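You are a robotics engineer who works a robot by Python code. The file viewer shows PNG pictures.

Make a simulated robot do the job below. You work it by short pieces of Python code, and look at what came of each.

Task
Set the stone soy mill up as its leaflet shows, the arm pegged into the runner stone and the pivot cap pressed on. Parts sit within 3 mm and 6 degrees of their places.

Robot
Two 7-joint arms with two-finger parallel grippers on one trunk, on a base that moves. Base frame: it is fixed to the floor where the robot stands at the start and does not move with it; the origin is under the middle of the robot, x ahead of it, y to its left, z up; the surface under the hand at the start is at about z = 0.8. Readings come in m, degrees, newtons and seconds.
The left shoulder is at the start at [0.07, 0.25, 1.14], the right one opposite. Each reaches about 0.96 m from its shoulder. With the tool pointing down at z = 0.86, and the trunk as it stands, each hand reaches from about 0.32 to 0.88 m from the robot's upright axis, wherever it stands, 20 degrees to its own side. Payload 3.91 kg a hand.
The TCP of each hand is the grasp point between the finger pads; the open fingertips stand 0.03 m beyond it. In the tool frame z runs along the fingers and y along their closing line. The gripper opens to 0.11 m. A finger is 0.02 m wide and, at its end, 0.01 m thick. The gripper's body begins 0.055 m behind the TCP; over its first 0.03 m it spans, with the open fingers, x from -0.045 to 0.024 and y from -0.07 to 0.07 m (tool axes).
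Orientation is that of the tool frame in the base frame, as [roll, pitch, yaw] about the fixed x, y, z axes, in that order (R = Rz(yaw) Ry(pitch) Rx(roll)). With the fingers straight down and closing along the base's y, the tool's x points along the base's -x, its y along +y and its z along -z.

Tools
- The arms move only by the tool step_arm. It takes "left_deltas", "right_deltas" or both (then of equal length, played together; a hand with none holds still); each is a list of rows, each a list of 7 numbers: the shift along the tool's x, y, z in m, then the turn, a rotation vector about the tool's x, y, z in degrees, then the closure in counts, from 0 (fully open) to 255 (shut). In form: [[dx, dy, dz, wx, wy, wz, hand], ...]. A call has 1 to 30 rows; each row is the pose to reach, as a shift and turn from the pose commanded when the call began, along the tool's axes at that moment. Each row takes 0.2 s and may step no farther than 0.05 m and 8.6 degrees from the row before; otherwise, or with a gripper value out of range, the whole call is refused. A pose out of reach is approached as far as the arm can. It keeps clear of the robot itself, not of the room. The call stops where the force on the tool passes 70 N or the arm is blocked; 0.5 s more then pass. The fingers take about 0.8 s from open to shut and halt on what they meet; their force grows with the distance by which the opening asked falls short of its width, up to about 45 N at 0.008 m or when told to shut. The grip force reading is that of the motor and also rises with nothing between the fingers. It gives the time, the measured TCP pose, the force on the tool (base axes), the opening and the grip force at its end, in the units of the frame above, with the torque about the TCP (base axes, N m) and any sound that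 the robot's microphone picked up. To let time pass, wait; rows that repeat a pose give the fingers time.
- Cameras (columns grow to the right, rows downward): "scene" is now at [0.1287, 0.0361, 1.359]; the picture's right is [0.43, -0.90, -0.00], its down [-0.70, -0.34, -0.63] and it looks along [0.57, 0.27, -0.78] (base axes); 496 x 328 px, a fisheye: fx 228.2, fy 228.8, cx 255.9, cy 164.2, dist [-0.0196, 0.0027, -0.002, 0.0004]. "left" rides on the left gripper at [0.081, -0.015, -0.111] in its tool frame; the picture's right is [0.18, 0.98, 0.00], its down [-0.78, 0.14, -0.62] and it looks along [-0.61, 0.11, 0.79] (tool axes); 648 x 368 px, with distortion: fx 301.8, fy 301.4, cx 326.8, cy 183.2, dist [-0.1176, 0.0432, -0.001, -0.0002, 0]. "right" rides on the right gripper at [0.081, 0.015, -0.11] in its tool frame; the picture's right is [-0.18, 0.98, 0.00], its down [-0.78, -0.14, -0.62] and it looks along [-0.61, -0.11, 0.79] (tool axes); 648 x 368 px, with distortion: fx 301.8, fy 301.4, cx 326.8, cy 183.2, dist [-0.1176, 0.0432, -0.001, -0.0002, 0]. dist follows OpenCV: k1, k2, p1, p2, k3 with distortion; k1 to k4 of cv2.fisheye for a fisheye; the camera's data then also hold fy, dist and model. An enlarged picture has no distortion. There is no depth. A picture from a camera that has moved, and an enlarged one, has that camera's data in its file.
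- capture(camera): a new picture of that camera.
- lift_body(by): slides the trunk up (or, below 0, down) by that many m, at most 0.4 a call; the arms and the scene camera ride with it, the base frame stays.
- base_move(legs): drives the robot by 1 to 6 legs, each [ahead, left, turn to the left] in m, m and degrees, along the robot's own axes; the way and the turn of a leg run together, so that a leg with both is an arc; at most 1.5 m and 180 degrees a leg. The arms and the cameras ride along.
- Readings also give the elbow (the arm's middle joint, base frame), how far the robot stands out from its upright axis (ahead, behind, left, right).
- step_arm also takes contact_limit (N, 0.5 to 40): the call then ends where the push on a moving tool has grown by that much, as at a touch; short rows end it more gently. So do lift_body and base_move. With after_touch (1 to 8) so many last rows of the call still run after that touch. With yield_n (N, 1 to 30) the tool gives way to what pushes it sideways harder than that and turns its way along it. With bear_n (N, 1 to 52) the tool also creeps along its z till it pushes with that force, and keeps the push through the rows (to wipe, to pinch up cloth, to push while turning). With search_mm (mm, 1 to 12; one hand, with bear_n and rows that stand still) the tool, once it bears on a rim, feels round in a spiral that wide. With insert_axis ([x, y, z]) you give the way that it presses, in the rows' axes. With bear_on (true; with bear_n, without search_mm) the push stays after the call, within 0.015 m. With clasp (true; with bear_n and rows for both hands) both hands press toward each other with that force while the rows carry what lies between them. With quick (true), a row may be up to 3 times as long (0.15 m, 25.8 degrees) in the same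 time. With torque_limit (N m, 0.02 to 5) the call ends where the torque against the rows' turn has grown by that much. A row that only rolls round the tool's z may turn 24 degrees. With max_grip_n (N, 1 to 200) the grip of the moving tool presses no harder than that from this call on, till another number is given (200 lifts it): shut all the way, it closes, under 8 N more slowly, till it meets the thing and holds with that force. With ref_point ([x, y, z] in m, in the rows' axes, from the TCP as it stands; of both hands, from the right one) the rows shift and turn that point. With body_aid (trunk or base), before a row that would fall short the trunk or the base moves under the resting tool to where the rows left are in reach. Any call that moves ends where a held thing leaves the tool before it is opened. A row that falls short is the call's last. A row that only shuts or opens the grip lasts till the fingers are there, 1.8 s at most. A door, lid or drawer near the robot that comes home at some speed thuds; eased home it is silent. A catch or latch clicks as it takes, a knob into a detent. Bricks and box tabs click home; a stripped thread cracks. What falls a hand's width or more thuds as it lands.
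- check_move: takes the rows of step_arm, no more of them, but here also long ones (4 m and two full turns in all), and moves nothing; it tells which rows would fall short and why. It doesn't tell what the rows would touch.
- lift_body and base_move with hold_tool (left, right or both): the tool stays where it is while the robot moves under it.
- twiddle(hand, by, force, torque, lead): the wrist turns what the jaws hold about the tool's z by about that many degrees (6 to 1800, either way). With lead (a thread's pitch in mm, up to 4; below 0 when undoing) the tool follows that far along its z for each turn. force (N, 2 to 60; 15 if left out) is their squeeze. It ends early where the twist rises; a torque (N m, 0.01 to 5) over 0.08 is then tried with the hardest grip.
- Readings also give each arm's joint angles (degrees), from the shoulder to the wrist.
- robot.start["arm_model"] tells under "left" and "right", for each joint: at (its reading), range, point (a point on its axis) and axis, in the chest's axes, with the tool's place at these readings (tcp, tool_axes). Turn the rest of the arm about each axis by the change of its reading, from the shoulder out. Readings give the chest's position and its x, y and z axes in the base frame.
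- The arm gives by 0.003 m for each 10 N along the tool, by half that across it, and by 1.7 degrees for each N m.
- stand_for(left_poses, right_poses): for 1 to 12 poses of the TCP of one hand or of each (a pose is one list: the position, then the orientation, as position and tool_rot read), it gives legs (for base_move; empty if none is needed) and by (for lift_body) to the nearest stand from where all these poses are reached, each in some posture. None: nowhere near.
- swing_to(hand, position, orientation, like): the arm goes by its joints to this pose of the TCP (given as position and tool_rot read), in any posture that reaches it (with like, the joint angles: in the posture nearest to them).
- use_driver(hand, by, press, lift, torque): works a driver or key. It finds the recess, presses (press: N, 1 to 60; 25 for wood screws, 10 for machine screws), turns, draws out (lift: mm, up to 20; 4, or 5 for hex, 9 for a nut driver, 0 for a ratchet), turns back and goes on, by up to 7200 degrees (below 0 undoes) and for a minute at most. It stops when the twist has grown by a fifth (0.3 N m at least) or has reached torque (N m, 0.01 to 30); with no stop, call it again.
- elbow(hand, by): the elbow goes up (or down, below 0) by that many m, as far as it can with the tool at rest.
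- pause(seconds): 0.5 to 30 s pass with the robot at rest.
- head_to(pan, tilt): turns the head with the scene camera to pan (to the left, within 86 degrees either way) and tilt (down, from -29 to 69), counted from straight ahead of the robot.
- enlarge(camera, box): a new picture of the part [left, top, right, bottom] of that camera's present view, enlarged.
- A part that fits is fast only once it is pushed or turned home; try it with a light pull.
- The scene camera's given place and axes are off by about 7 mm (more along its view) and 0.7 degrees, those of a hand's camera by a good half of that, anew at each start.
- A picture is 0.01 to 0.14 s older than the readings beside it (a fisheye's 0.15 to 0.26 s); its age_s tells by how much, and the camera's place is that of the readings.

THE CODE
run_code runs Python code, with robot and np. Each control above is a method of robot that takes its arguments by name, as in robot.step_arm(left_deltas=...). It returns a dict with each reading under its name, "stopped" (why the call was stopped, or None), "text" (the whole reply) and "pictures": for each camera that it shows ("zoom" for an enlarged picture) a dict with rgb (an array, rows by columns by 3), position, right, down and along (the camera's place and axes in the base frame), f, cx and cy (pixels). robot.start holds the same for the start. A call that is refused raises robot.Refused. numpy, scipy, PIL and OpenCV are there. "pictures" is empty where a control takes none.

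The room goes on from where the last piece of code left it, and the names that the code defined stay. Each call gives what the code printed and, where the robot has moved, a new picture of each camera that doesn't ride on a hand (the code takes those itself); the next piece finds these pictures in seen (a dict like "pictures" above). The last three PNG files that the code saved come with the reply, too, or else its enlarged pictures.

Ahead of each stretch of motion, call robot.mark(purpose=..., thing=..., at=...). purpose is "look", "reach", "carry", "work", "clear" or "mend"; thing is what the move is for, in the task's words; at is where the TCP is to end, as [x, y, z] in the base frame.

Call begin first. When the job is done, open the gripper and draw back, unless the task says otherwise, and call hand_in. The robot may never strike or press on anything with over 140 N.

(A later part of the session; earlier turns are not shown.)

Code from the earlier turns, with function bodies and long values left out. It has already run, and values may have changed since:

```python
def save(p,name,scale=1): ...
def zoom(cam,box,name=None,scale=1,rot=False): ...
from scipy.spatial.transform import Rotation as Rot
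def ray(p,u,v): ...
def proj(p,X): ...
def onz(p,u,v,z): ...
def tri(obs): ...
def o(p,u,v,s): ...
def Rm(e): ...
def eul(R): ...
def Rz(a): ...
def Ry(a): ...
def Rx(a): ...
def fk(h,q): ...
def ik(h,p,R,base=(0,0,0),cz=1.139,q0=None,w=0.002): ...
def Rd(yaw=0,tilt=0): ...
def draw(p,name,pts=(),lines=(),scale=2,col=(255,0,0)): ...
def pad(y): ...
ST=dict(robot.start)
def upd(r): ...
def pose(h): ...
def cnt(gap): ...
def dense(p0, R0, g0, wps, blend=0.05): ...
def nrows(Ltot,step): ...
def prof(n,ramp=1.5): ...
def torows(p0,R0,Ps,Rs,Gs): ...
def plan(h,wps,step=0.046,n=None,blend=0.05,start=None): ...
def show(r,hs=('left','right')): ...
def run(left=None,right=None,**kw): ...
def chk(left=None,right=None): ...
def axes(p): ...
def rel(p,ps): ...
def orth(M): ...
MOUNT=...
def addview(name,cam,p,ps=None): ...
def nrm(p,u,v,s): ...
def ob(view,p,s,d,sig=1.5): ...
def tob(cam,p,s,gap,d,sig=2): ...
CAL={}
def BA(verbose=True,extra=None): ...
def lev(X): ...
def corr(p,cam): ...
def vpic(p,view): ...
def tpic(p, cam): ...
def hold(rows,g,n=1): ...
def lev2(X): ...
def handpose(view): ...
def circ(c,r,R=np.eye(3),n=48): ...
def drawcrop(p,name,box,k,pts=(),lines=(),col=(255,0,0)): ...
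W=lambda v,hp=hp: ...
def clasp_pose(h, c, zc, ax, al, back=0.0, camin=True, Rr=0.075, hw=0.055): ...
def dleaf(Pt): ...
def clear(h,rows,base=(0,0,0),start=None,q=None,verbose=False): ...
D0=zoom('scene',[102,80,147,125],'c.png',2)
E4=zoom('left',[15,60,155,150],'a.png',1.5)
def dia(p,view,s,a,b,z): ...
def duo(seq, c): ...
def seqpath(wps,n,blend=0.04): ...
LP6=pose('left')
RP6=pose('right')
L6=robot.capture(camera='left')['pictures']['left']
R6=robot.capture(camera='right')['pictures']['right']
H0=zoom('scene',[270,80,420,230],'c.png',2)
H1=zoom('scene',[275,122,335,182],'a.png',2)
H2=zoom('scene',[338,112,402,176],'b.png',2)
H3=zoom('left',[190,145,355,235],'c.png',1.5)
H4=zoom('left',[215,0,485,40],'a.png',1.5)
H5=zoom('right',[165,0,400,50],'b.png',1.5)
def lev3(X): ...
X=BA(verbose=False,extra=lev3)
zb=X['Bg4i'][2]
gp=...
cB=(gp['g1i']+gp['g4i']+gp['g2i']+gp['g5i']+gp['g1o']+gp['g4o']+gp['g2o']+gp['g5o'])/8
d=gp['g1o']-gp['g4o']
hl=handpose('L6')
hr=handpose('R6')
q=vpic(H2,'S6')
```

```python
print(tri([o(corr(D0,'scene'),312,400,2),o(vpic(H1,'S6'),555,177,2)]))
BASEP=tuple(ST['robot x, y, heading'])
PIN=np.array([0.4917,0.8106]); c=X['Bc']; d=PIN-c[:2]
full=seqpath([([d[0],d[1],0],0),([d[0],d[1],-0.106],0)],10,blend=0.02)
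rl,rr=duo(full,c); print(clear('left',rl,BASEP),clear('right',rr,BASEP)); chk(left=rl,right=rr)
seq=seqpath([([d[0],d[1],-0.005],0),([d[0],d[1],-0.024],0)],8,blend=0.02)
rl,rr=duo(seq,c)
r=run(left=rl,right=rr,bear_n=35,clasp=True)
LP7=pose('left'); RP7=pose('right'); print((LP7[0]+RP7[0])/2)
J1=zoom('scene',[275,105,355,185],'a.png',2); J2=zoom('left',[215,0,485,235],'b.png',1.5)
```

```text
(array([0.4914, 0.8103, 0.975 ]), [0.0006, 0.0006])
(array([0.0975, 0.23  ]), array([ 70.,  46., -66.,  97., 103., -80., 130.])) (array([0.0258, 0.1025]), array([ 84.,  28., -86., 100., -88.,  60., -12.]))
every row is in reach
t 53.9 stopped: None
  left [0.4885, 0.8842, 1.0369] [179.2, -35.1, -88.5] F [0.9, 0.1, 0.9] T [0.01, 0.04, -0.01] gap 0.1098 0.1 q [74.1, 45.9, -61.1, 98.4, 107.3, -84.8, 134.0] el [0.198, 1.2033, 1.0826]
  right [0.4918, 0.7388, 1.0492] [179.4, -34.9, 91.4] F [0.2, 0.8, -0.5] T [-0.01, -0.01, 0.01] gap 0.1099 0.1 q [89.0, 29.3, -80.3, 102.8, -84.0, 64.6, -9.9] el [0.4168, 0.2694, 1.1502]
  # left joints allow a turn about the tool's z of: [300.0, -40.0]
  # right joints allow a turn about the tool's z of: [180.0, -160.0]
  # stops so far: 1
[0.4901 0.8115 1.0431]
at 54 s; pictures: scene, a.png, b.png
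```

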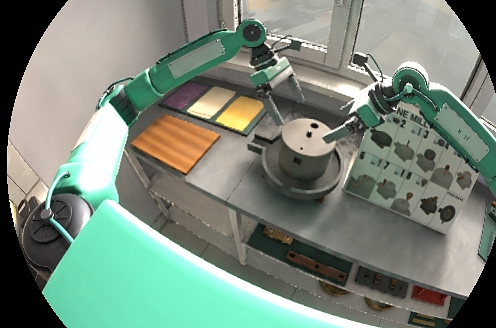

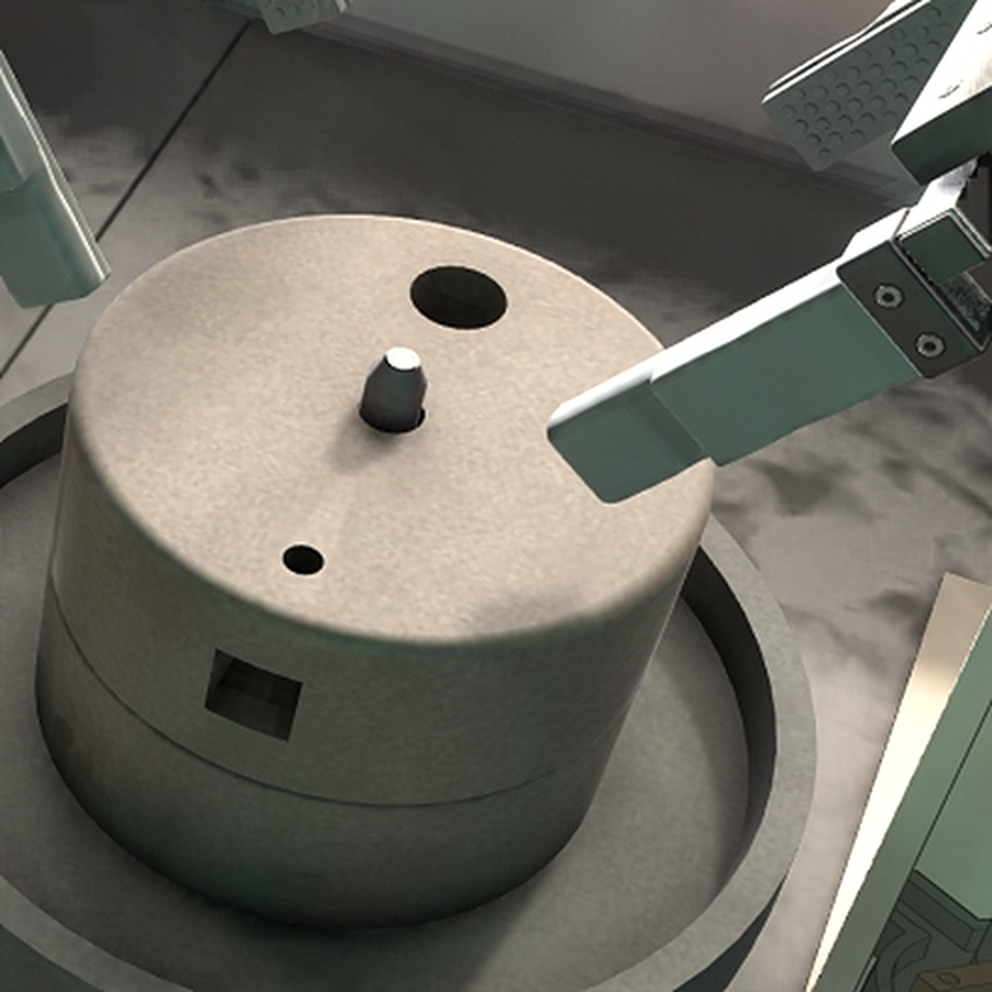

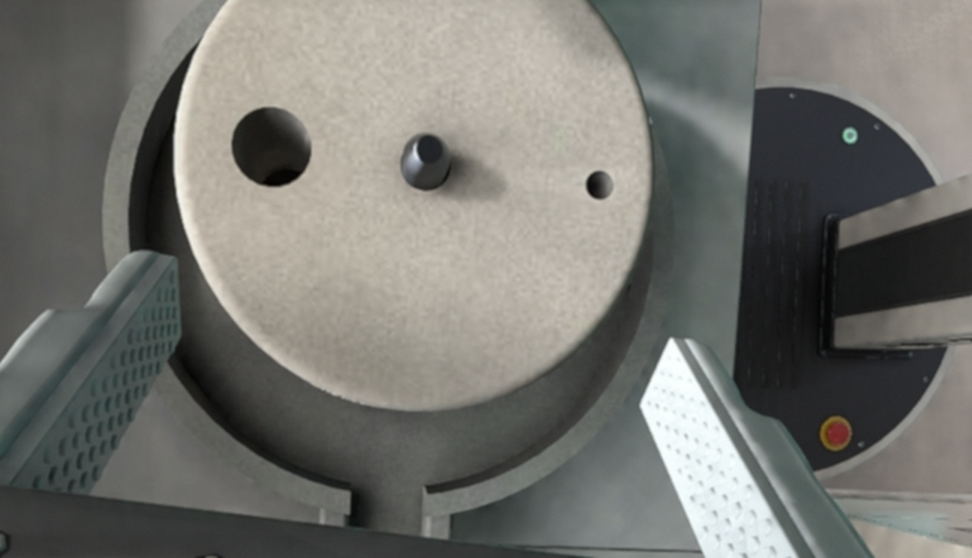

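```python
print(r['text'])
K1=zoom('left',[250,40,440,130],'a.png',1.5); K2=zoom('right',[200,0,460,200],'b.png',1.5); K3=zoom('scene',[240,110,350,215],'c.png',2)
```

```text
time: 53.9
left_position: [0.4885, 0.8842, 1.0369]
left_tool_rot: [179.2, -35.1, -88.5]
left_force: [0.9, 0.1, 0.9]
left_wrist_torque: [0.01, 0.04, -0.01]
left_finger_gap: 0.1098
left_gripper_force: 0.1
left_joint angles: [74.1, 45.9, -61.1, 98.4, 107.3, -84.8, 134.0]
left_elbow: [0.198, 1.2033, 1.0826]
right_position: [0.4918, 0.7388, 1.0492]
right_tool_rot: [179.4, -34.9, 91.4]
right_force: [0.2, 0.8, -0.5]
right_wrist_torque: [-0.01, -0.01, 0.01]
right_finger_gap: 0.1099
right_gripper_force: 0.1
right_joint angles: [89.0, 29.3, -80.3, 102.8, -84.0, 64.6, -9.9]
right_elbow: [0.4168, 0.2694, 1.1502]
left joints allow a turn about the tool's z of: [300.0, -40.0]
right joints allow a turn about the tool's z of: [180.0, -160.0]
trunk travel left (down, up): [-0.586, 0.354]
robot x, y, heading: [-0.0697, 0.6271, 8.7]
stands out: [0.667, 0.29, 0.611, 0.499]
chest position: [-0.0659, 0.6297, 1.1499]
chest axes: [[0.9887, 0.1499, -0.0047], [-0.15, 0.9887, -0.0006], [0.0046, 0.0013, 1.0]]
head pan, tilt: [25.7, 50.7]
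stops so far: 1
at 54 s; pictures: a.png, b.png, c.png
```

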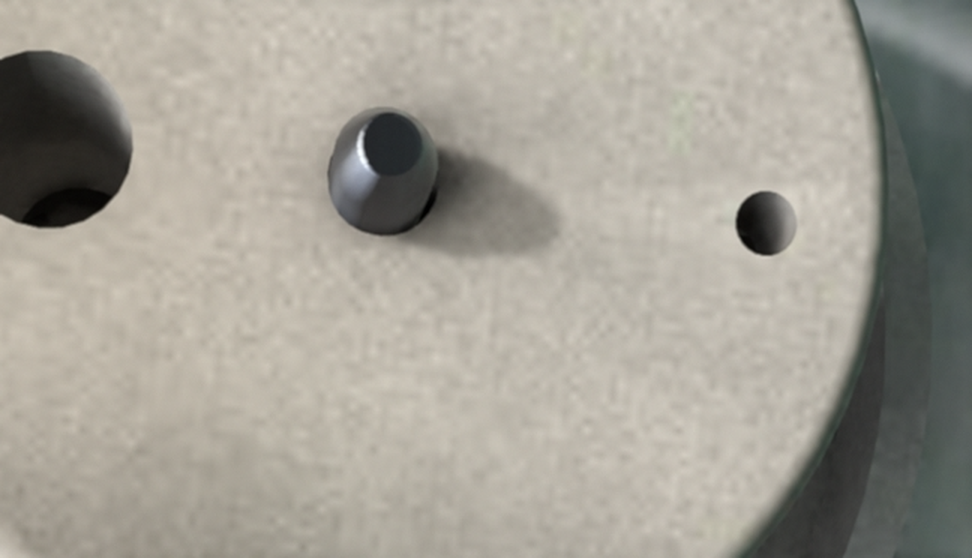

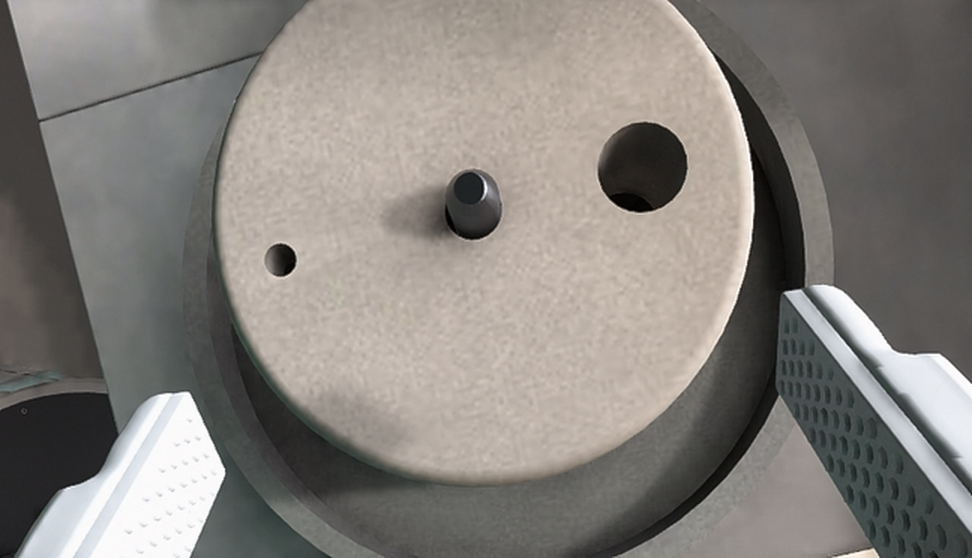

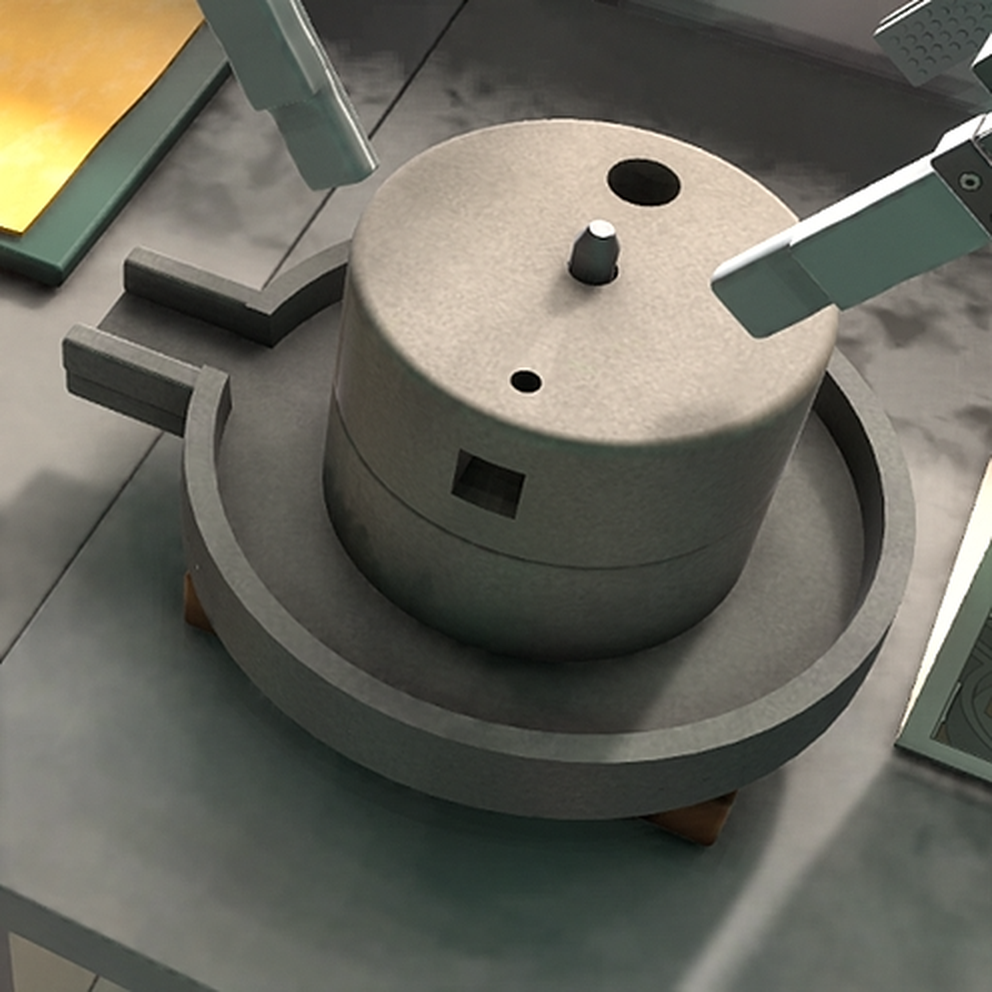

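```python
addview('L7','left',J2,LP7); addview('R7','right',K2,RP7); addview('S7','scene',J1)
ob('L7',J2,1.5,dict(Mf=(271.5,146.5),Mp=(599.5,185)));ob('L7',K1,1.5,dict(Mpin=(391,143.5)))
ob('R7',K2,1.5,dict(Mf=(642.5,167),Mp=(281,260),Mpin=(470,187.5)))
ob('S7',J1,2,dict(Mf=(459,297),Mp=(302.5,559.5),Mpin=(402,359)))
X=BA(verbose=False,extra=lev3)
print(X['Mf'],X['Mp'],X['Mpin']); d=X['Mf']-X['Mp']; YAW=np.degrees(np.arctan2(d[1],d[0])); print('yaw',YAW,np.linalg.norm(d))
cM=X['Mp']+d*0.0548/np.linalg.norm(d); print('centre',cM)
q=vpic(J1,'S7')
def oncyl(q,uv,s,c,R):
    o_,d=ray(*o(q,*uv,s)); a=d[:2]@d[:2]; b=2*d[:2]@(o_-c)[:2]; cc=(o_-c)[:2]@(o_-c)[:2]-R**2; return o_+d*(-b-np.sqrt(b*b-4*a*cc))/(2*a)
SK=[oncyl(q,uv,2,cM,0.0748) for uv in [(216,649),(303,681),(289,742),(204,708)]]; print(np.array(SK))
q=vpic(K3,'S7')
for uv in [(124,261),(240,305),(62,339),(194,384)]: print(onz(*o(q,*uv,2),0.875))
print('foot now',onz(*o(q,712,846,2),0.803),'before',onz(*o(vpic(H0,'S6'),268,757,2),0.803))
print('leaf now',onz(*o(q,897,746,2),0.806),'before',onz(*o(vpic(H0,'S6'),375,696,2),0.806))
```

```text
[0.5378 0.8146 0.9602] [0.4371 0.8057 0.9604] [0.4925 0.8114 0.9754]
yaw 5.042718951021592 0.10114235456851974
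centre [0.4917 0.8105 0.9603]
[[0.417  0.8141 0.9439]
 [0.4188 0.7935 0.9447]
 [0.4189 0.7933 0.9236]
 [0.417  0.8141 0.9234]]
[0.4879 0.9833 0.875 ]
[0.4927 0.935  0.875 ]
[0.4417 0.9785 0.875 ]
[0.4501 0.9272 0.875 ]
foot now [0.4289 0.7042 0.803 ] before [0.4288 0.7032 0.803 ]
leaf now [0.4996 0.6673 0.806 ] before [0.5005 0.6675 0.806 ]
at 54 s; pictures: none, as the robot has not moved
```

```python
tg={'cap':([0.823,-0.051,0.842],-13),'caphi':([0.823,-0.051,0.93],-13),'arm':([0.53,-0.186,0.843],-13),'peg':([0.7456,-0.155,0.875],-13),'handle':([0.76,-0.097,0.90],-13),'hopper':([0.7305,-0.224,0.875],-13),'hopperhi':([0.7305,-0.224,0.96],-13),'mill':([0.492,0.811,0.995],30),'feed':([0.538,0.815,1.06],6),'armin':([0.30,0.795,0.955],5),'hmill':([0.35,0.80,1.08],20)}
def tdist(x,y): return ((0.3716-0.1062*y)-x)*0.994
res=[]
for y in (-0.06,-0.03,0,0.03,0.06):
  x=0.3716-0.1062*y-0.342/0.994
  for hd in (-10,-15,-20,-25):
    out={k:ik('left',p,Rd(yw),(x,y,hd),cz=1.15) for k,(p,yw) in tg.items()}
    fl=min(dleaf(v[3]+np.linspace(0,1,10)[:,None]*(np.array(tg[k][0])+[0,0,0.19]-v[3])).min()-0.06 for k,v in out.items())
    print(round(x,3),y,hd,'j4',[int(v[0][3]) for v in out.values()],'j2',int(min(v[0][1] for v in out.values())),int(max(v[0][1] for v in out.values())),'err',max(v[1] for v in out.values()),'leaf',round(fl,3))
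```

```text
0.034 -0.06 -10 j4 [45, 49, 97, 58, 63, 50, 52, 45, 26, 74, 65] j2 0 121 err 0.0001 leaf 0.087
0.034 -0.06 -15 j4 [54, 57, 101, 65, 70, 58, 60, 45, 27, 72, 64] j2 8 127 err 0.0001 leaf 0.072
0.034 -0.06 -20 j4 [61, 64, 105, 72, 76, 65, 67, 44, 26, 70, 62] j2 16 133 err 0.0001 leaf 0.053
0.034 -0.06 -25 j4 [67, 70, 109, 77, 81, 71, 73, 41, 22, 67, 59] j2 24 138 err 0.0001 leaf 0.039
0.031 -0.03 -10 j4 [39, 43, 92, 52, 58, 41, 43, 55, 40, 81, 73] j2 -6 123 err 0.0 leaf 0.09
0.031 -0.03 -15 j4 [49, 52, 96, 60, 65, 51, 53, 55, 41, 80, 72] j2 3 130 err 0.0 leaf 0.074
0.031 -0.03 -20 j4 [57, 60, 101, 67, 72, 59, 60, 54, 41, 78, 70] j2 11 136 err 0.0 leaf 0.053
0.031 -0.03 -25 j4 [64, 67, 105, 73, 77, 66, 67, 52, 39, 75, 68] j2 20 141 err 0.0 leaf 0.036
0.028 0 -10 j4 [30, 36, 87, 44, 52, 29, 32, 63, 51, 87, 80] j2 -14 125 err 0.0 leaf 0.095
0.028 0 -15 j4 [43, 47, 91, 53, 60, 42, 44, 63, 52, 86, 79] j2 -3 132 err 0.0 leaf 0.079
0.028 0 -20 j4 [52, 55, 96, 61, 67, 51, 53, 63, 51, 85, 78] j2 6 138 err 0.0 leaf 0.055
0.028 0 -25 j4 [60, 63, 100, 68, 73, 59, 61, 61, 50, 82, 76] j2 15 144 err 0.0 leaf 0.036
0.024 0.03 -10 j4 [16, 26, 81, 34, 45, 12, 13, 70, 59, 94, 86] j2 -23 127 err 0.0038 leaf 0.103
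0.024 0.03 -15 j4 [35, 40, 86, 46, 54, 29, 33, 70, 60, 93, 86] j2 -10 134 err 0.0 leaf 0.085
0.024 0.03 -20 j4 [46, 50, 91, 54, 62, 42, 45, 70, 60, 91, 84] j2 0 140 err 0.0 leaf 0.061
0.024 0.03 -25 j4 [55, 58, 95, 62, 68, 52, 54, 69, 59, 89, 82] j2 9 146 err 0.0 leaf 0.039
0.021 0.06 -10 j4 [6, 6, 75, 17, 36, 15, 16, 76, 65, 99, 92] j2 -23 128 err 0.016 leaf 0.113
0.021 0.06 -15 j4 [24, 31, 80, 36, 47, 6, 8, 76, 67, 99, 91] j2 -23 135 err 0.003 leaf 0.094
0.021 0.06 -20 j4 [39, 43, 85, 47, 56, 30, 33, 76, 67, 97, 90] j2 -7 142 err 0.0 leaf 0.072
0.021 0.06 -25 j4 [49, 52, 90, 55, 63, 42, 45, 76, 67, 95, 89] j2 4 147 err 0.0001 leaf 0.045
at 54 s; pictures: none, as the robot has not moved
```

```python
b=ST['robot x, y, heading']; Wb=lambda v,b=b: Rz(b[2])@np.array(v)+[b[0],b[1],0]
rl=plan('left',[(Wb([0.48,0.16,1.05]),Rd(b[2]+1),cnt(0.055))])
rr=plan('right',[(Wb([0.46,-0.27,1.05]),)],n=len(rl))
print(len(rl),clear('left',rl,BASEP),clear('right',rr,BASEP)); chk(left=rl,right=rr)
def leg(a,b_):
    th=b_[2]-a[2]; d=Rz(-a[2]-th/2)@np.array([b_[0]-a[0],b_[1]-a[1],0]); d/=np.sinc(th/360); return [float(d[0]),float(d[1]),float(th)]
STAND=np.array([0.025,-0.015,-14]); b=np.array(b); legs=[leg(b,(b+STAND)/2),leg((b+STAND)/2,STAND)]; print(legs)
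robot.mark(purpose='clear',thing='runner stone',at=list(map(float,Wb([0.48,0.16,1.05]))))
r=run(left=rl,right=rr)
robot.mark(purpose='reach',thing='pivot cap',at=[0.823,-0.051,0.842])
r=upd(robot.base_move(legs=legs)); show(r); print(r['robot x, y, heading'],r['chest position'])
```

```text
13 (array([0.1799, 0.2857]), array([  84.,   40.,  -67.,  117.,   95., -109.,   78.])) (array([0.0666, 0.1535]), array([ 85.,  75., -73., 123., -65.,  72., -36.]))
every row is in reach
[[0.030391340505283807, -0.32363028676038386, -11.35], [0.09348801442049237, -0.3113200720256087, -11.35]]
t 57.4 stopped: None
  left [0.3792, 0.8573, 1.0506] [179.7, 0.0, -170.6] F [-0.4, -0.2, -0.5] T [0.01, -0.02, 0.0] gap 0.0551 0.1 q [91.8, 42.6, -76.7, 118.9, 98.1, -102.2, 78.2] el [0.2267, 1.1888, 1.1626]
  right [0.4256, 0.4294, 1.0495] [179.2, -34.8, 91.4] F [-0.9, 0.0, -0.5] T [-0.02, 0.02, -0.01] gap 0.1099 0.1 q [83.4, 76.8, -72.4, 124.2, -65.4, 71.0, -36.6] el [0.2013, 0.0271, 1.1435]
  # left joints allow a turn about the tool's z of: [250.0, -90.0]
  # right joints allow a turn about the tool's z of: [210.0, -130.0]
  # stops so far: 1
t 61.7 stopped: None
  left [0.5276, 0.0364, 1.0515] [179.8, 0.0, 167.0] F [0.4, 1.0, 0.4] T [0.01, 0.0, -0.03] gap 0.0551 0.0 q [91.8, 42.5, -76.7, 119.0, 98.1, -102.2, 78.2] el [0.5111, 0.4022, 1.1627]
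  right [0.4052, -0.3777, 1.0507] [179.3, -34.9, 69.1] F [-0.4, 0.1, -0.5] T [0.01, -0.01, 0.03] gap 0.1099 0.0 q [83.4, 76.8, -72.5, 124.2, -65.4, 71.0, -36.6] el [0.0467, -0.6624, 1.1412]
  # stops so far: 1
[0.0278, -0.0068, -14.2] [0.0281, -0.0056, 1.1478]
at 62 s; pictures: scene
```

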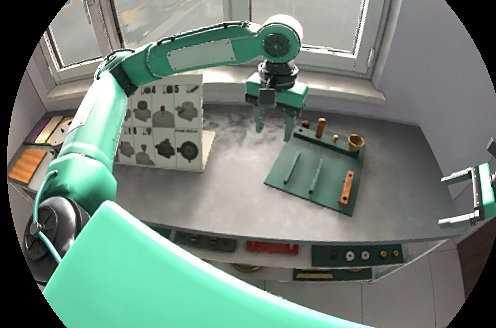

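```python
BASEP=tuple(ST['robot x, y, heading']); CAP=X['captop'].copy()
drawcrop(vpic(E4,'L5'),'c.png',(0,0,648,372),2,lines=[circ([CAP[0],CAP[1],z],0.0138) for z in (0.830,0.806)])
rows=plan('left',[([0.80,-0.04,0.965],Rd(-13),cnt(0.046)),([CAP[0],CAP[1],0.92],),([CAP[0],CAP[1],0.844],)],blend=0.04)
print(len(rows),clear('left',rows,BASEP))
r=run(left=rows)
LP8=pose('left'); N1=zoom('left',[255,60,405,215],'a.png',1.5); N2=zoom('scene',[275,95,345,165],'b.png',2)
```

```text
11 (array([0.1813, 0.0779]), array([ 80.,  13., -86.,  43.,  82., -84.,  31.]))
t 64.2 stopped: None
  left [0.8223, -0.0505, 0.8412] [179.9, -0.1, 167.0] F [0.0, -0.2, -0.4] T [-0.01, 0.0, 0.01] gap 0.0466 0.1 q [79.5, 12.8, -85.4, 44.4, 81.2, -84.2, 32.4] el [0.543, 0.1979, 1.0754]
  # left joints allow a turn about the tool's z of: [200.0, -140.0]
  # stops so far: 1
at 64 s; pictures: scene, c.png, a.png, b.png
```

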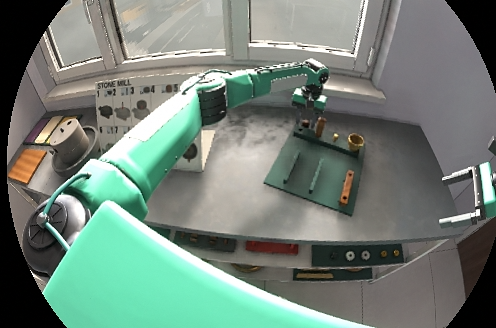

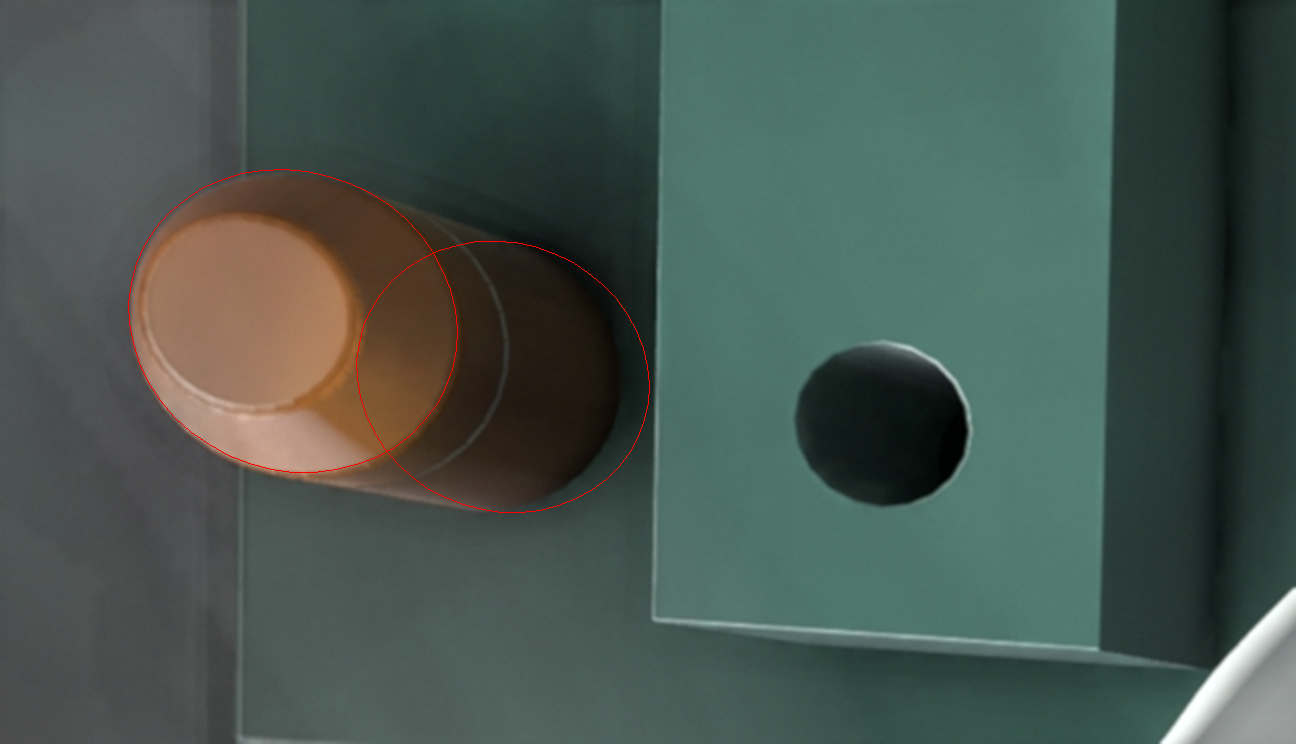

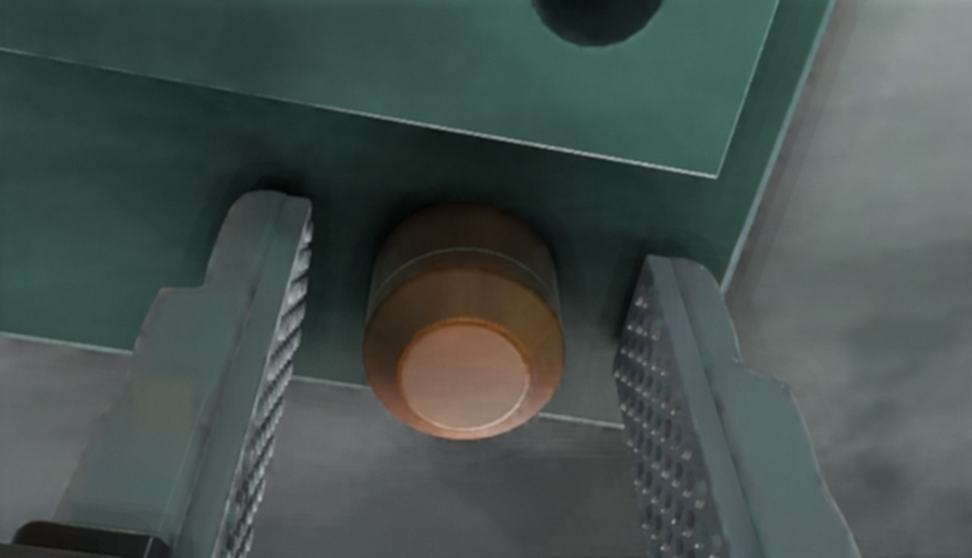

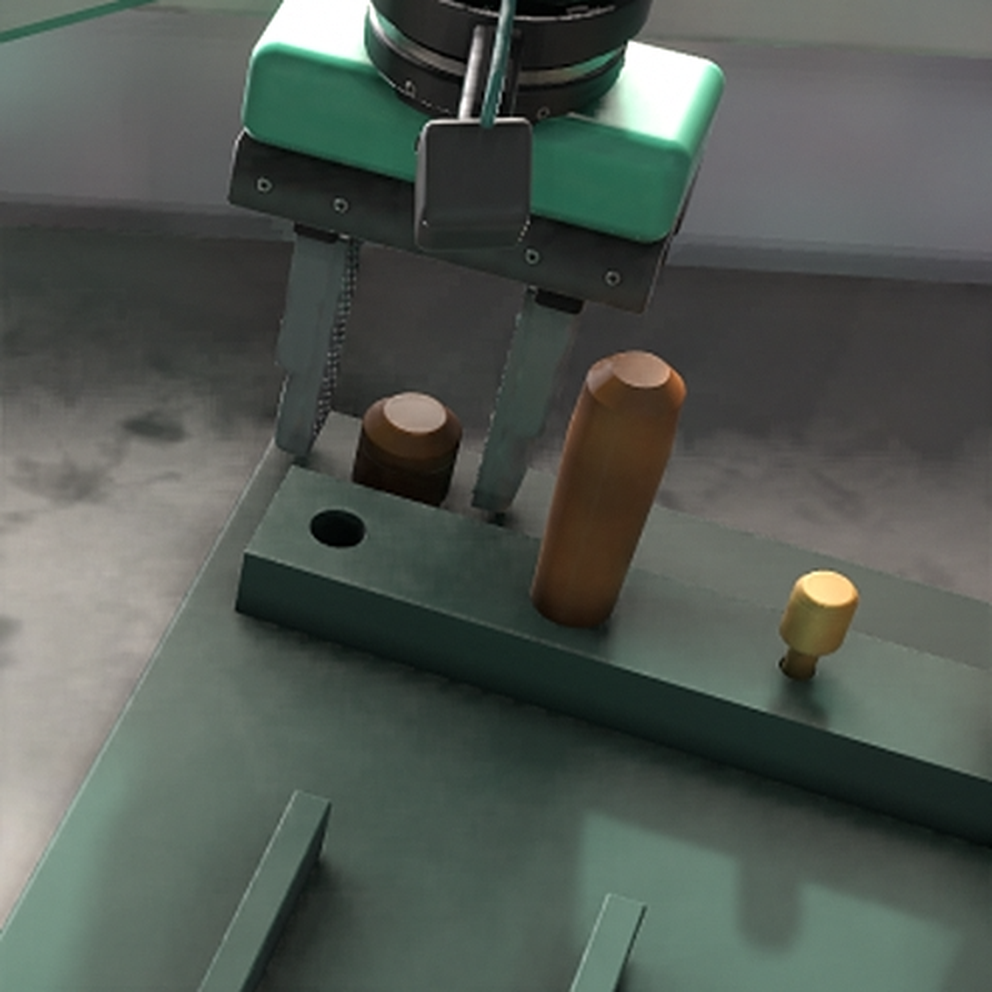

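```python
r=run(left=[[-0.001,0,-0.004,0,0,0,round(cnt(0.036))],[-0.001,0,-0.004,0,0,0,255]])
LP9=pose('left'); N3=zoom('left',[255,60,405,215],'a.png',1.5)
addview('L8','left',N1,LP8); ob('L8',N1,1.5,dict(captop=(464.5,376),rackBL=(717,177)))
t=tpic(N3,'left')
```

```text
t 65.3 stopped: None
  left [0.8226, -0.0512, 0.8478] [-179.9, -0.1, 167.0] F [-0.6, -0.2, 0.0] T [-0.01, -0.01, 0.01] gap 0.0264 45.1 q [79.8, 12.8, -85.1, 44.1, 81.3, -84.4, 32.1] el [0.5448, 0.1956, 1.0771]
  # left joints allow a turn about the tool's z of: [200.0, -140.0]
  # stops so far: 1
at 65 s; pictures: scene, a.png
```

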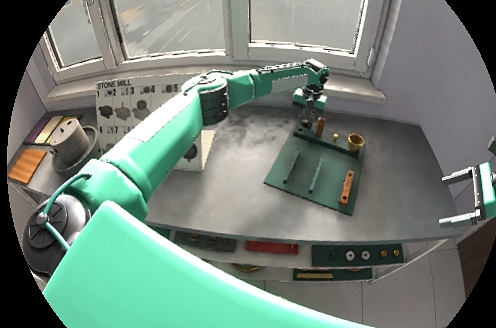

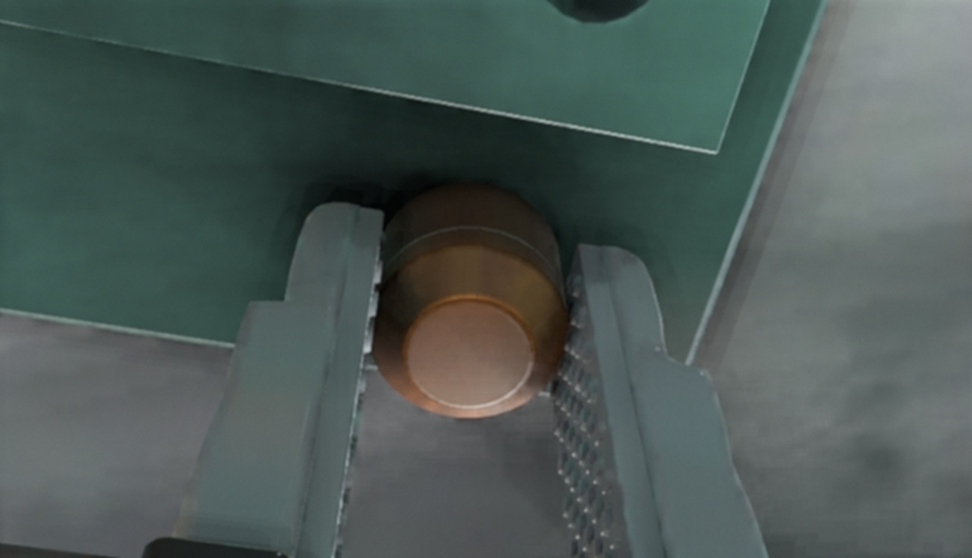

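```python
addview('L9','left',N3,LP9); ob('L9',N3,1.5,dict(rackBL=(717,152)))
X=BA(verbose=False,extra=lev3); hp=handpose('L9'); print(hp[0],X['captop'])
t=tpic(N3,'left'); zt=hp[0][2]-X['captop'][2]; CT=onz(*o(t,469,352,1.5),zt); print('cap top in tool',CT)
p0,R0_=pose('left'); PINT=X['Mpin'].copy()
rows=plan('left',[([p0[0],p0[1]+0.005,0.975],Rd(-13)),([0.63,0.08,1.045],Rd(-8)),([0.51,0.32,1.05],Rd(5)),([0.485,0.62,1.05],Rd(20)),([PINT[0],PINT[1],1.046],Rd(28))],blend=0.05)
print(len(rows),clear('left',rows,BASEP)); chk(left=rows)
robot.mark(purpose='carry',thing='pivot cap',at=[0.4925,0.8114,1.0])
upd(robot.head_to(pan=45,tilt=45))
r=run(left=rows)
LP10=pose('left'); O1=zoom('left',[235,0,415,190],'a.png',1.5)
S_=robot.capture(camera='scene')['pictures']['scene']; uv=proj(S_,[0.492,0.811,0.97])[0]; print(uv)
def zat(cam,X_,w,name,s):
    p=robot.capture(camera=cam)['pictures'][cam]; u,v=proj(corr(p,cam),X_)[0]
    hw=w if cam=='scene' else w*372/648
    H,W_=p['rgb'].shape[:2]
    return zoom(cam,[int(max(0,u-w)),int(max(0,v-hw)),int(min(W_,u+w)),int(min(H,v+hw))],name,s)
O2=zat('scene',[0.492,0.811,0.98],22,'b.png',2)
```

```text
[ 0.8233 -0.0507  0.8466] [ 0.8228 -0.0508  0.8349]
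cap top in tool [ 0.0002 -0.0001  0.0117]
27 (array([0.0648, 0.0756]), array([  88.,  102.,  -72.,   59.,   82., -104.,   -1.]))
every row is in reach
t 72.4 stopped: None
  left [0.4946, 0.813, 1.0443] [180.0, 0.3, -151.9] F [-0.2, -0.3, -1.3] T [0.03, -0.03, -0.03] gap 0.0264 45.2 q [83.2, 102.3, -70.0, 60.7, 84.6, -102.0, -0.1] el [0.1812, 0.6194, 1.1555]
  # left joints allow a turn about the tool's z of: [170.0, -170.0]
  # stops so far: 1
[130.3173 110.5097]
at 72 s; pictures: scene, a.png, b.png
```

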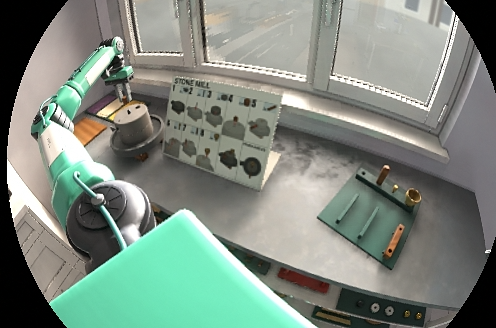

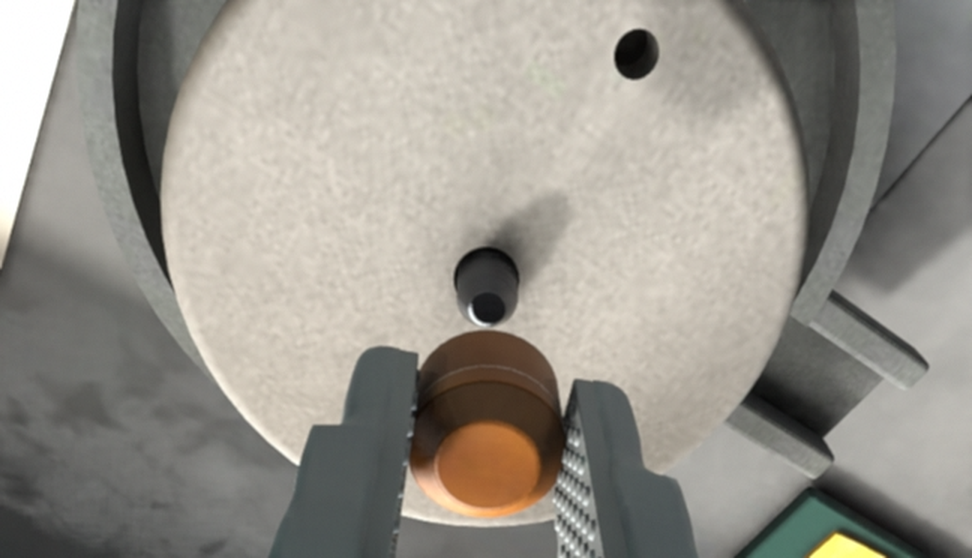

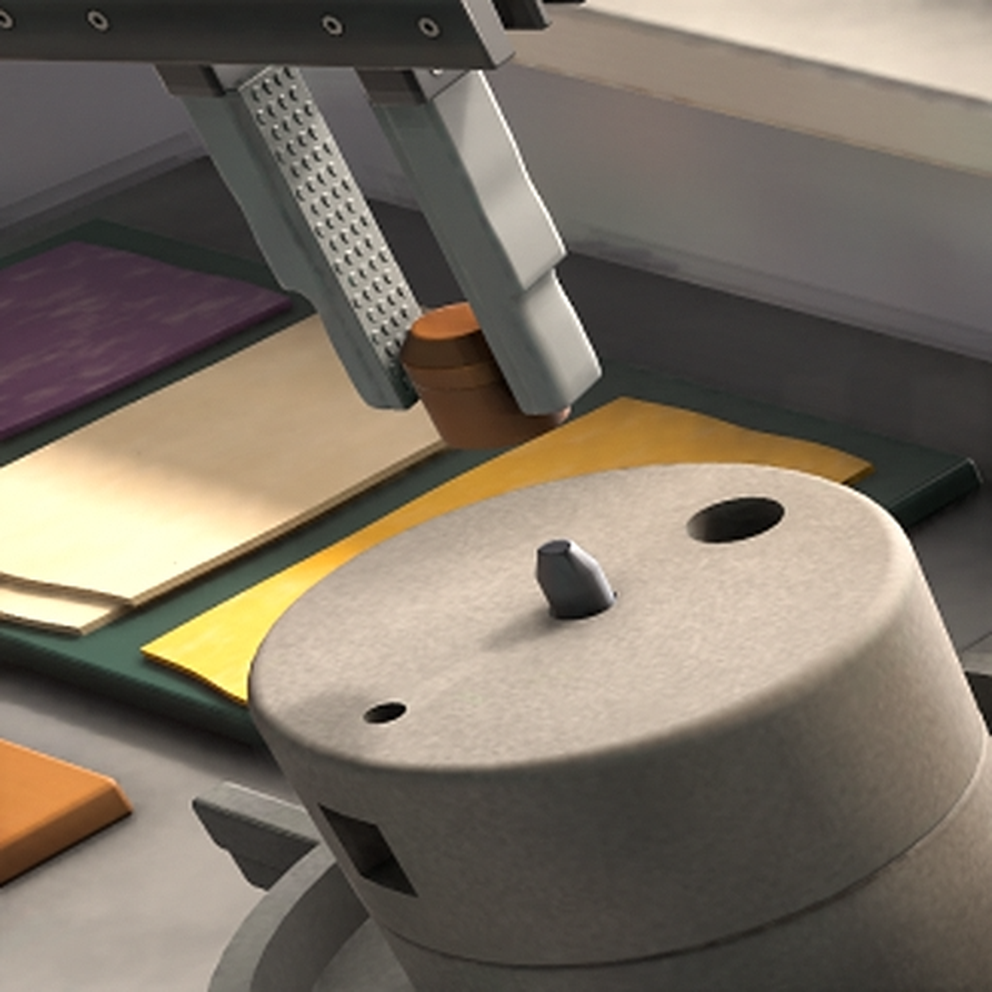

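```python
addview('L10','left',O1,LP10); addview('S10','scene',O2)
ob('L10',O1,1.5,dict(Mpin=(486,308),Mp=(636.5,54)))
ob('S10',O2,2,dict(Mpin=(553,546.5),Mp=(384.5,713),Mf=(736,520)))
X=BA(verbose=False,extra=lev3); hp=handpose('L10'); print(hp[0],eul(hp[1]),X['Mpin'],X['Mp'],X['Mf'])
print('pin in tool',hp[1].T@(X['Mpin']-hp[0]),'cap',onz(*o(tpic(O1,'left'),488,463,1.5),CT[2]))
W=lambda v,hp=hp: hp[0]+hp[1]@np.array(v)
drawcrop(vpic(O2,'S10'),'a.png',(170,120,370,320),4,lines=[circ(W([0,0,z]),0.0135,hp[1]) for z in (0.0165,0.037)],pts=[X['Mpin']])
```

```text
[0.4946 0.8135 1.0442] [ 179.9706    0.3282 -151.894 ] [0.4923 0.8112 0.9753] [0.4371 0.8056 0.9601] [0.5379 0.8145 0.9599]
pin in tool [ 0.0035 -0.001   0.0689] cap [ 0.0005 -0.      0.0117]
at 72 s; pictures: a.png
```

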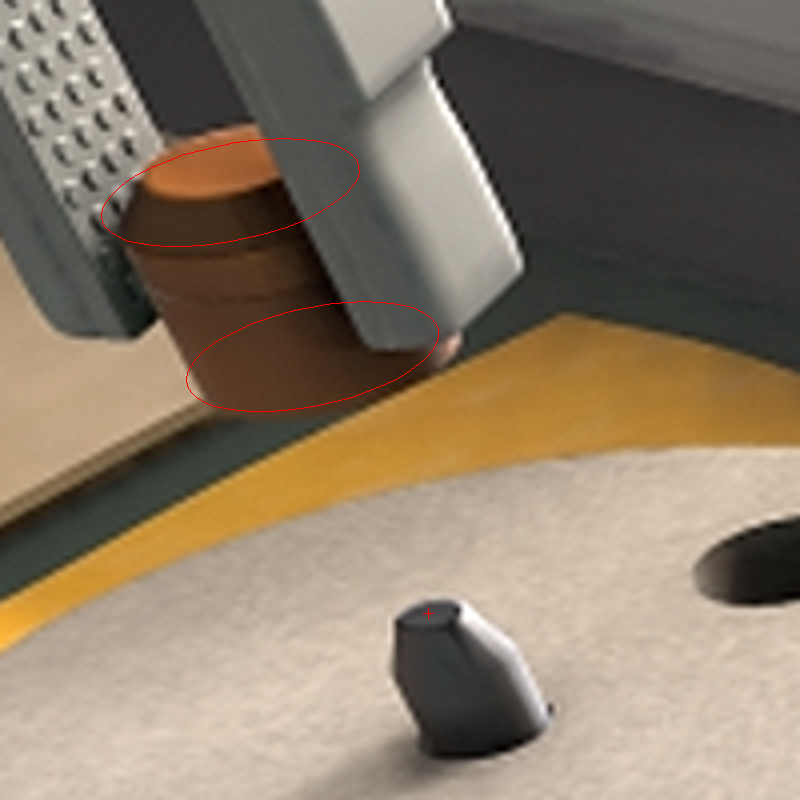

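```python
Rt=Rd(28); tgt=X['Mpin']+[0,0,0.002]-Rt@np.array([0.0002,0,0.037])
r=run(left=plan('left',[(tgt,Rt)],n=3,start=hp)); print(tgt)
LP11=pose('left'); O3=zoom('left',[235,0,415,190],'a.png',1.5); O4=zat('scene',[0.492,0.811,0.98],22,'b.png',2)
```

```text
t 74.1 stopped: None
  left [0.4916, 0.8084, 1.015] [180.0, -0.5, -151.8] F [1.1, 0.0, -0.4] T [0.01, 0.02, 0.0] gap 0.0264 44.6 q [82.4, 103.7, -74.7, 62.8, 87.9, -98.1, 1.1] el [0.1747, 0.6259, 1.1581]
  # left joints allow a turn about the tool's z of: [170.0, -170.0]
  # stops so far: 1
[0.4925 0.8113 1.0143]
at 74 s; pictures: scene, a.png, b.png
```

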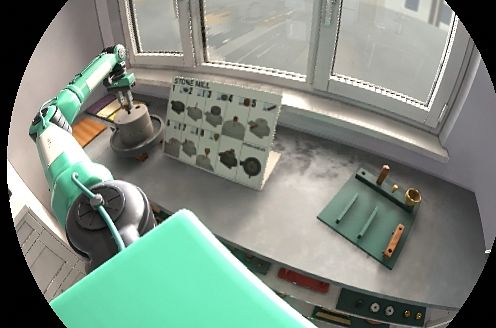

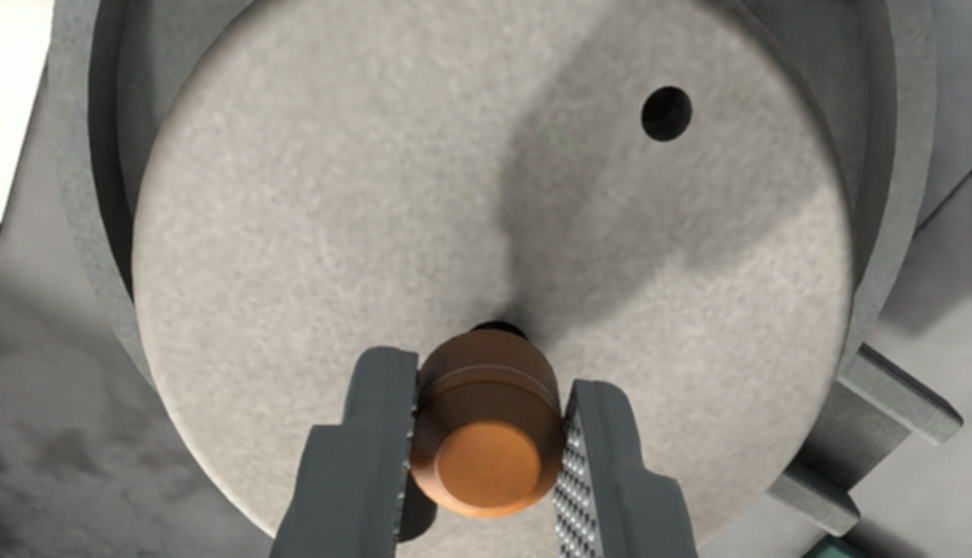

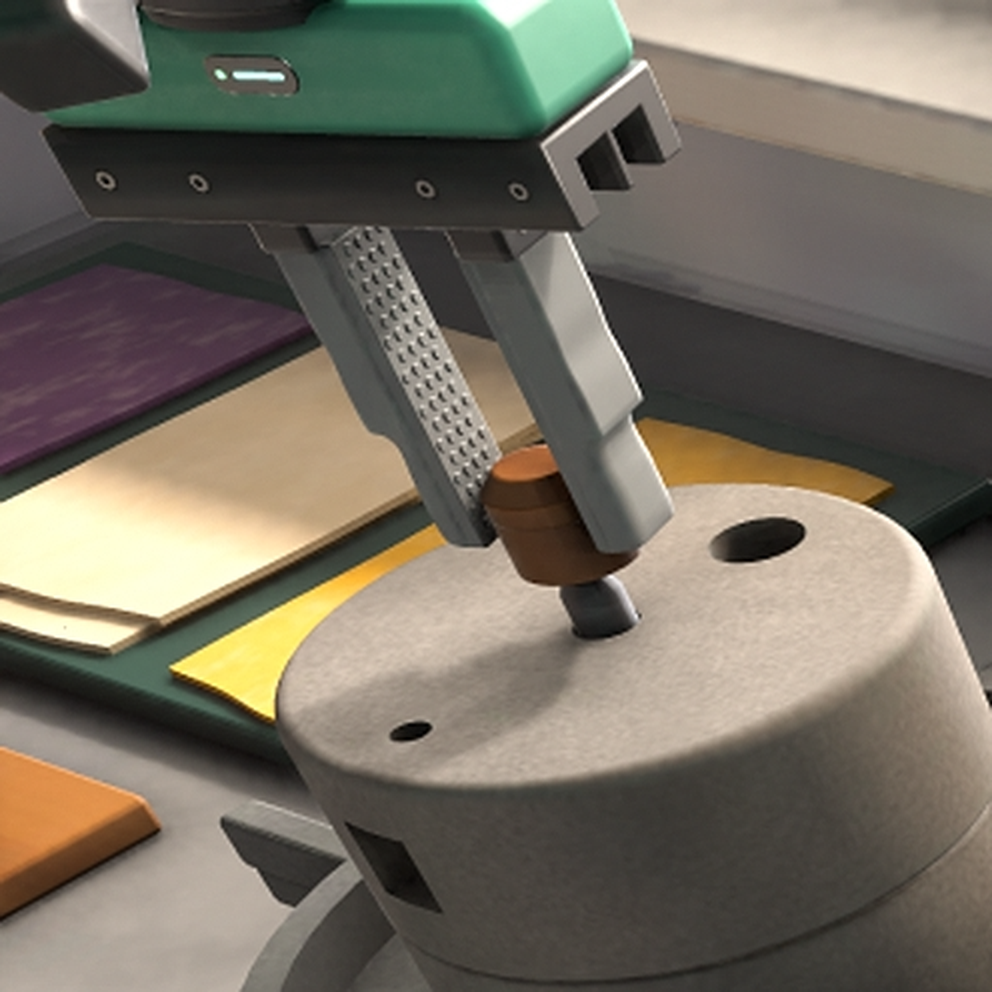

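```python
def relpose(p,cam,ps,s,feats):
    # hand position from known points, with the read orientation
    t=tpic(p,cam); R=orth(ps[1]+orth(axes(p))@MOUNT[cam][1].T); est=[]
    z0=(ps[0][2]+(p['position']-R@MOUNT[cam][0])[2])/2
    for Xw,uv in feats:
        o_,d=ray(*o(t,*uv,s)); o_=R@o_; d=R@d; k=(Xw[2]-z0-o_[2])/d[2]; est.append(Xw-(o_+k*d))
    return np.mean(est,0),R,np.array(est)
hp=relpose(O3,'left',LP11,1.5,[(X['Mp'],(666.5,114))]); print(hp[0],eul(hp[1]))
print('pin in tool',hp[1].T@(X['Mpin']-hp[0]))
```

```text
[0.4925 0.8091 1.0152] [ 179.935    -0.4686 -151.7853]
pin in tool [-0.0012  0.0019  0.0399]
at 74 s; pictures: none, as the robot has not moved
```

```python
robot.mark(purpose='work',thing='pivot cap',at=[0.4923,0.8112,0.997])
rows=[[-0.0014,0.0019,z,0,0,0,255] for z in (0.001,0.004,0.008,0.012,0.016,0.020,0.024,0.027)]
r=run(left=rows,contact_limit=22)
O5=zoom('left',[235,0,415,190],'a.png',1.5); O6=zat('scene',[0.492,0.811,0.97],20,'b.png',2)
```

```text
t 76.0 stopped: None
  left [0.49, 0.8104, 0.9975] [179.7, 0.2, -151.9] F [0.3, 1.4, 17.9] T [0.15, -0.06, 0.0] gap 0.0264 45.0 q [81.7, 104.0, -78.0, 62.8, 89.8, -94.3, 0.9] el [0.1712, 0.6261, 1.1585]
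  # left joints allow a turn about the tool's z of: [170.0, -170.0]
  # heard: snap
  # stops so far: 1
at 76 s; pictures: scene, a.png, b.png
```

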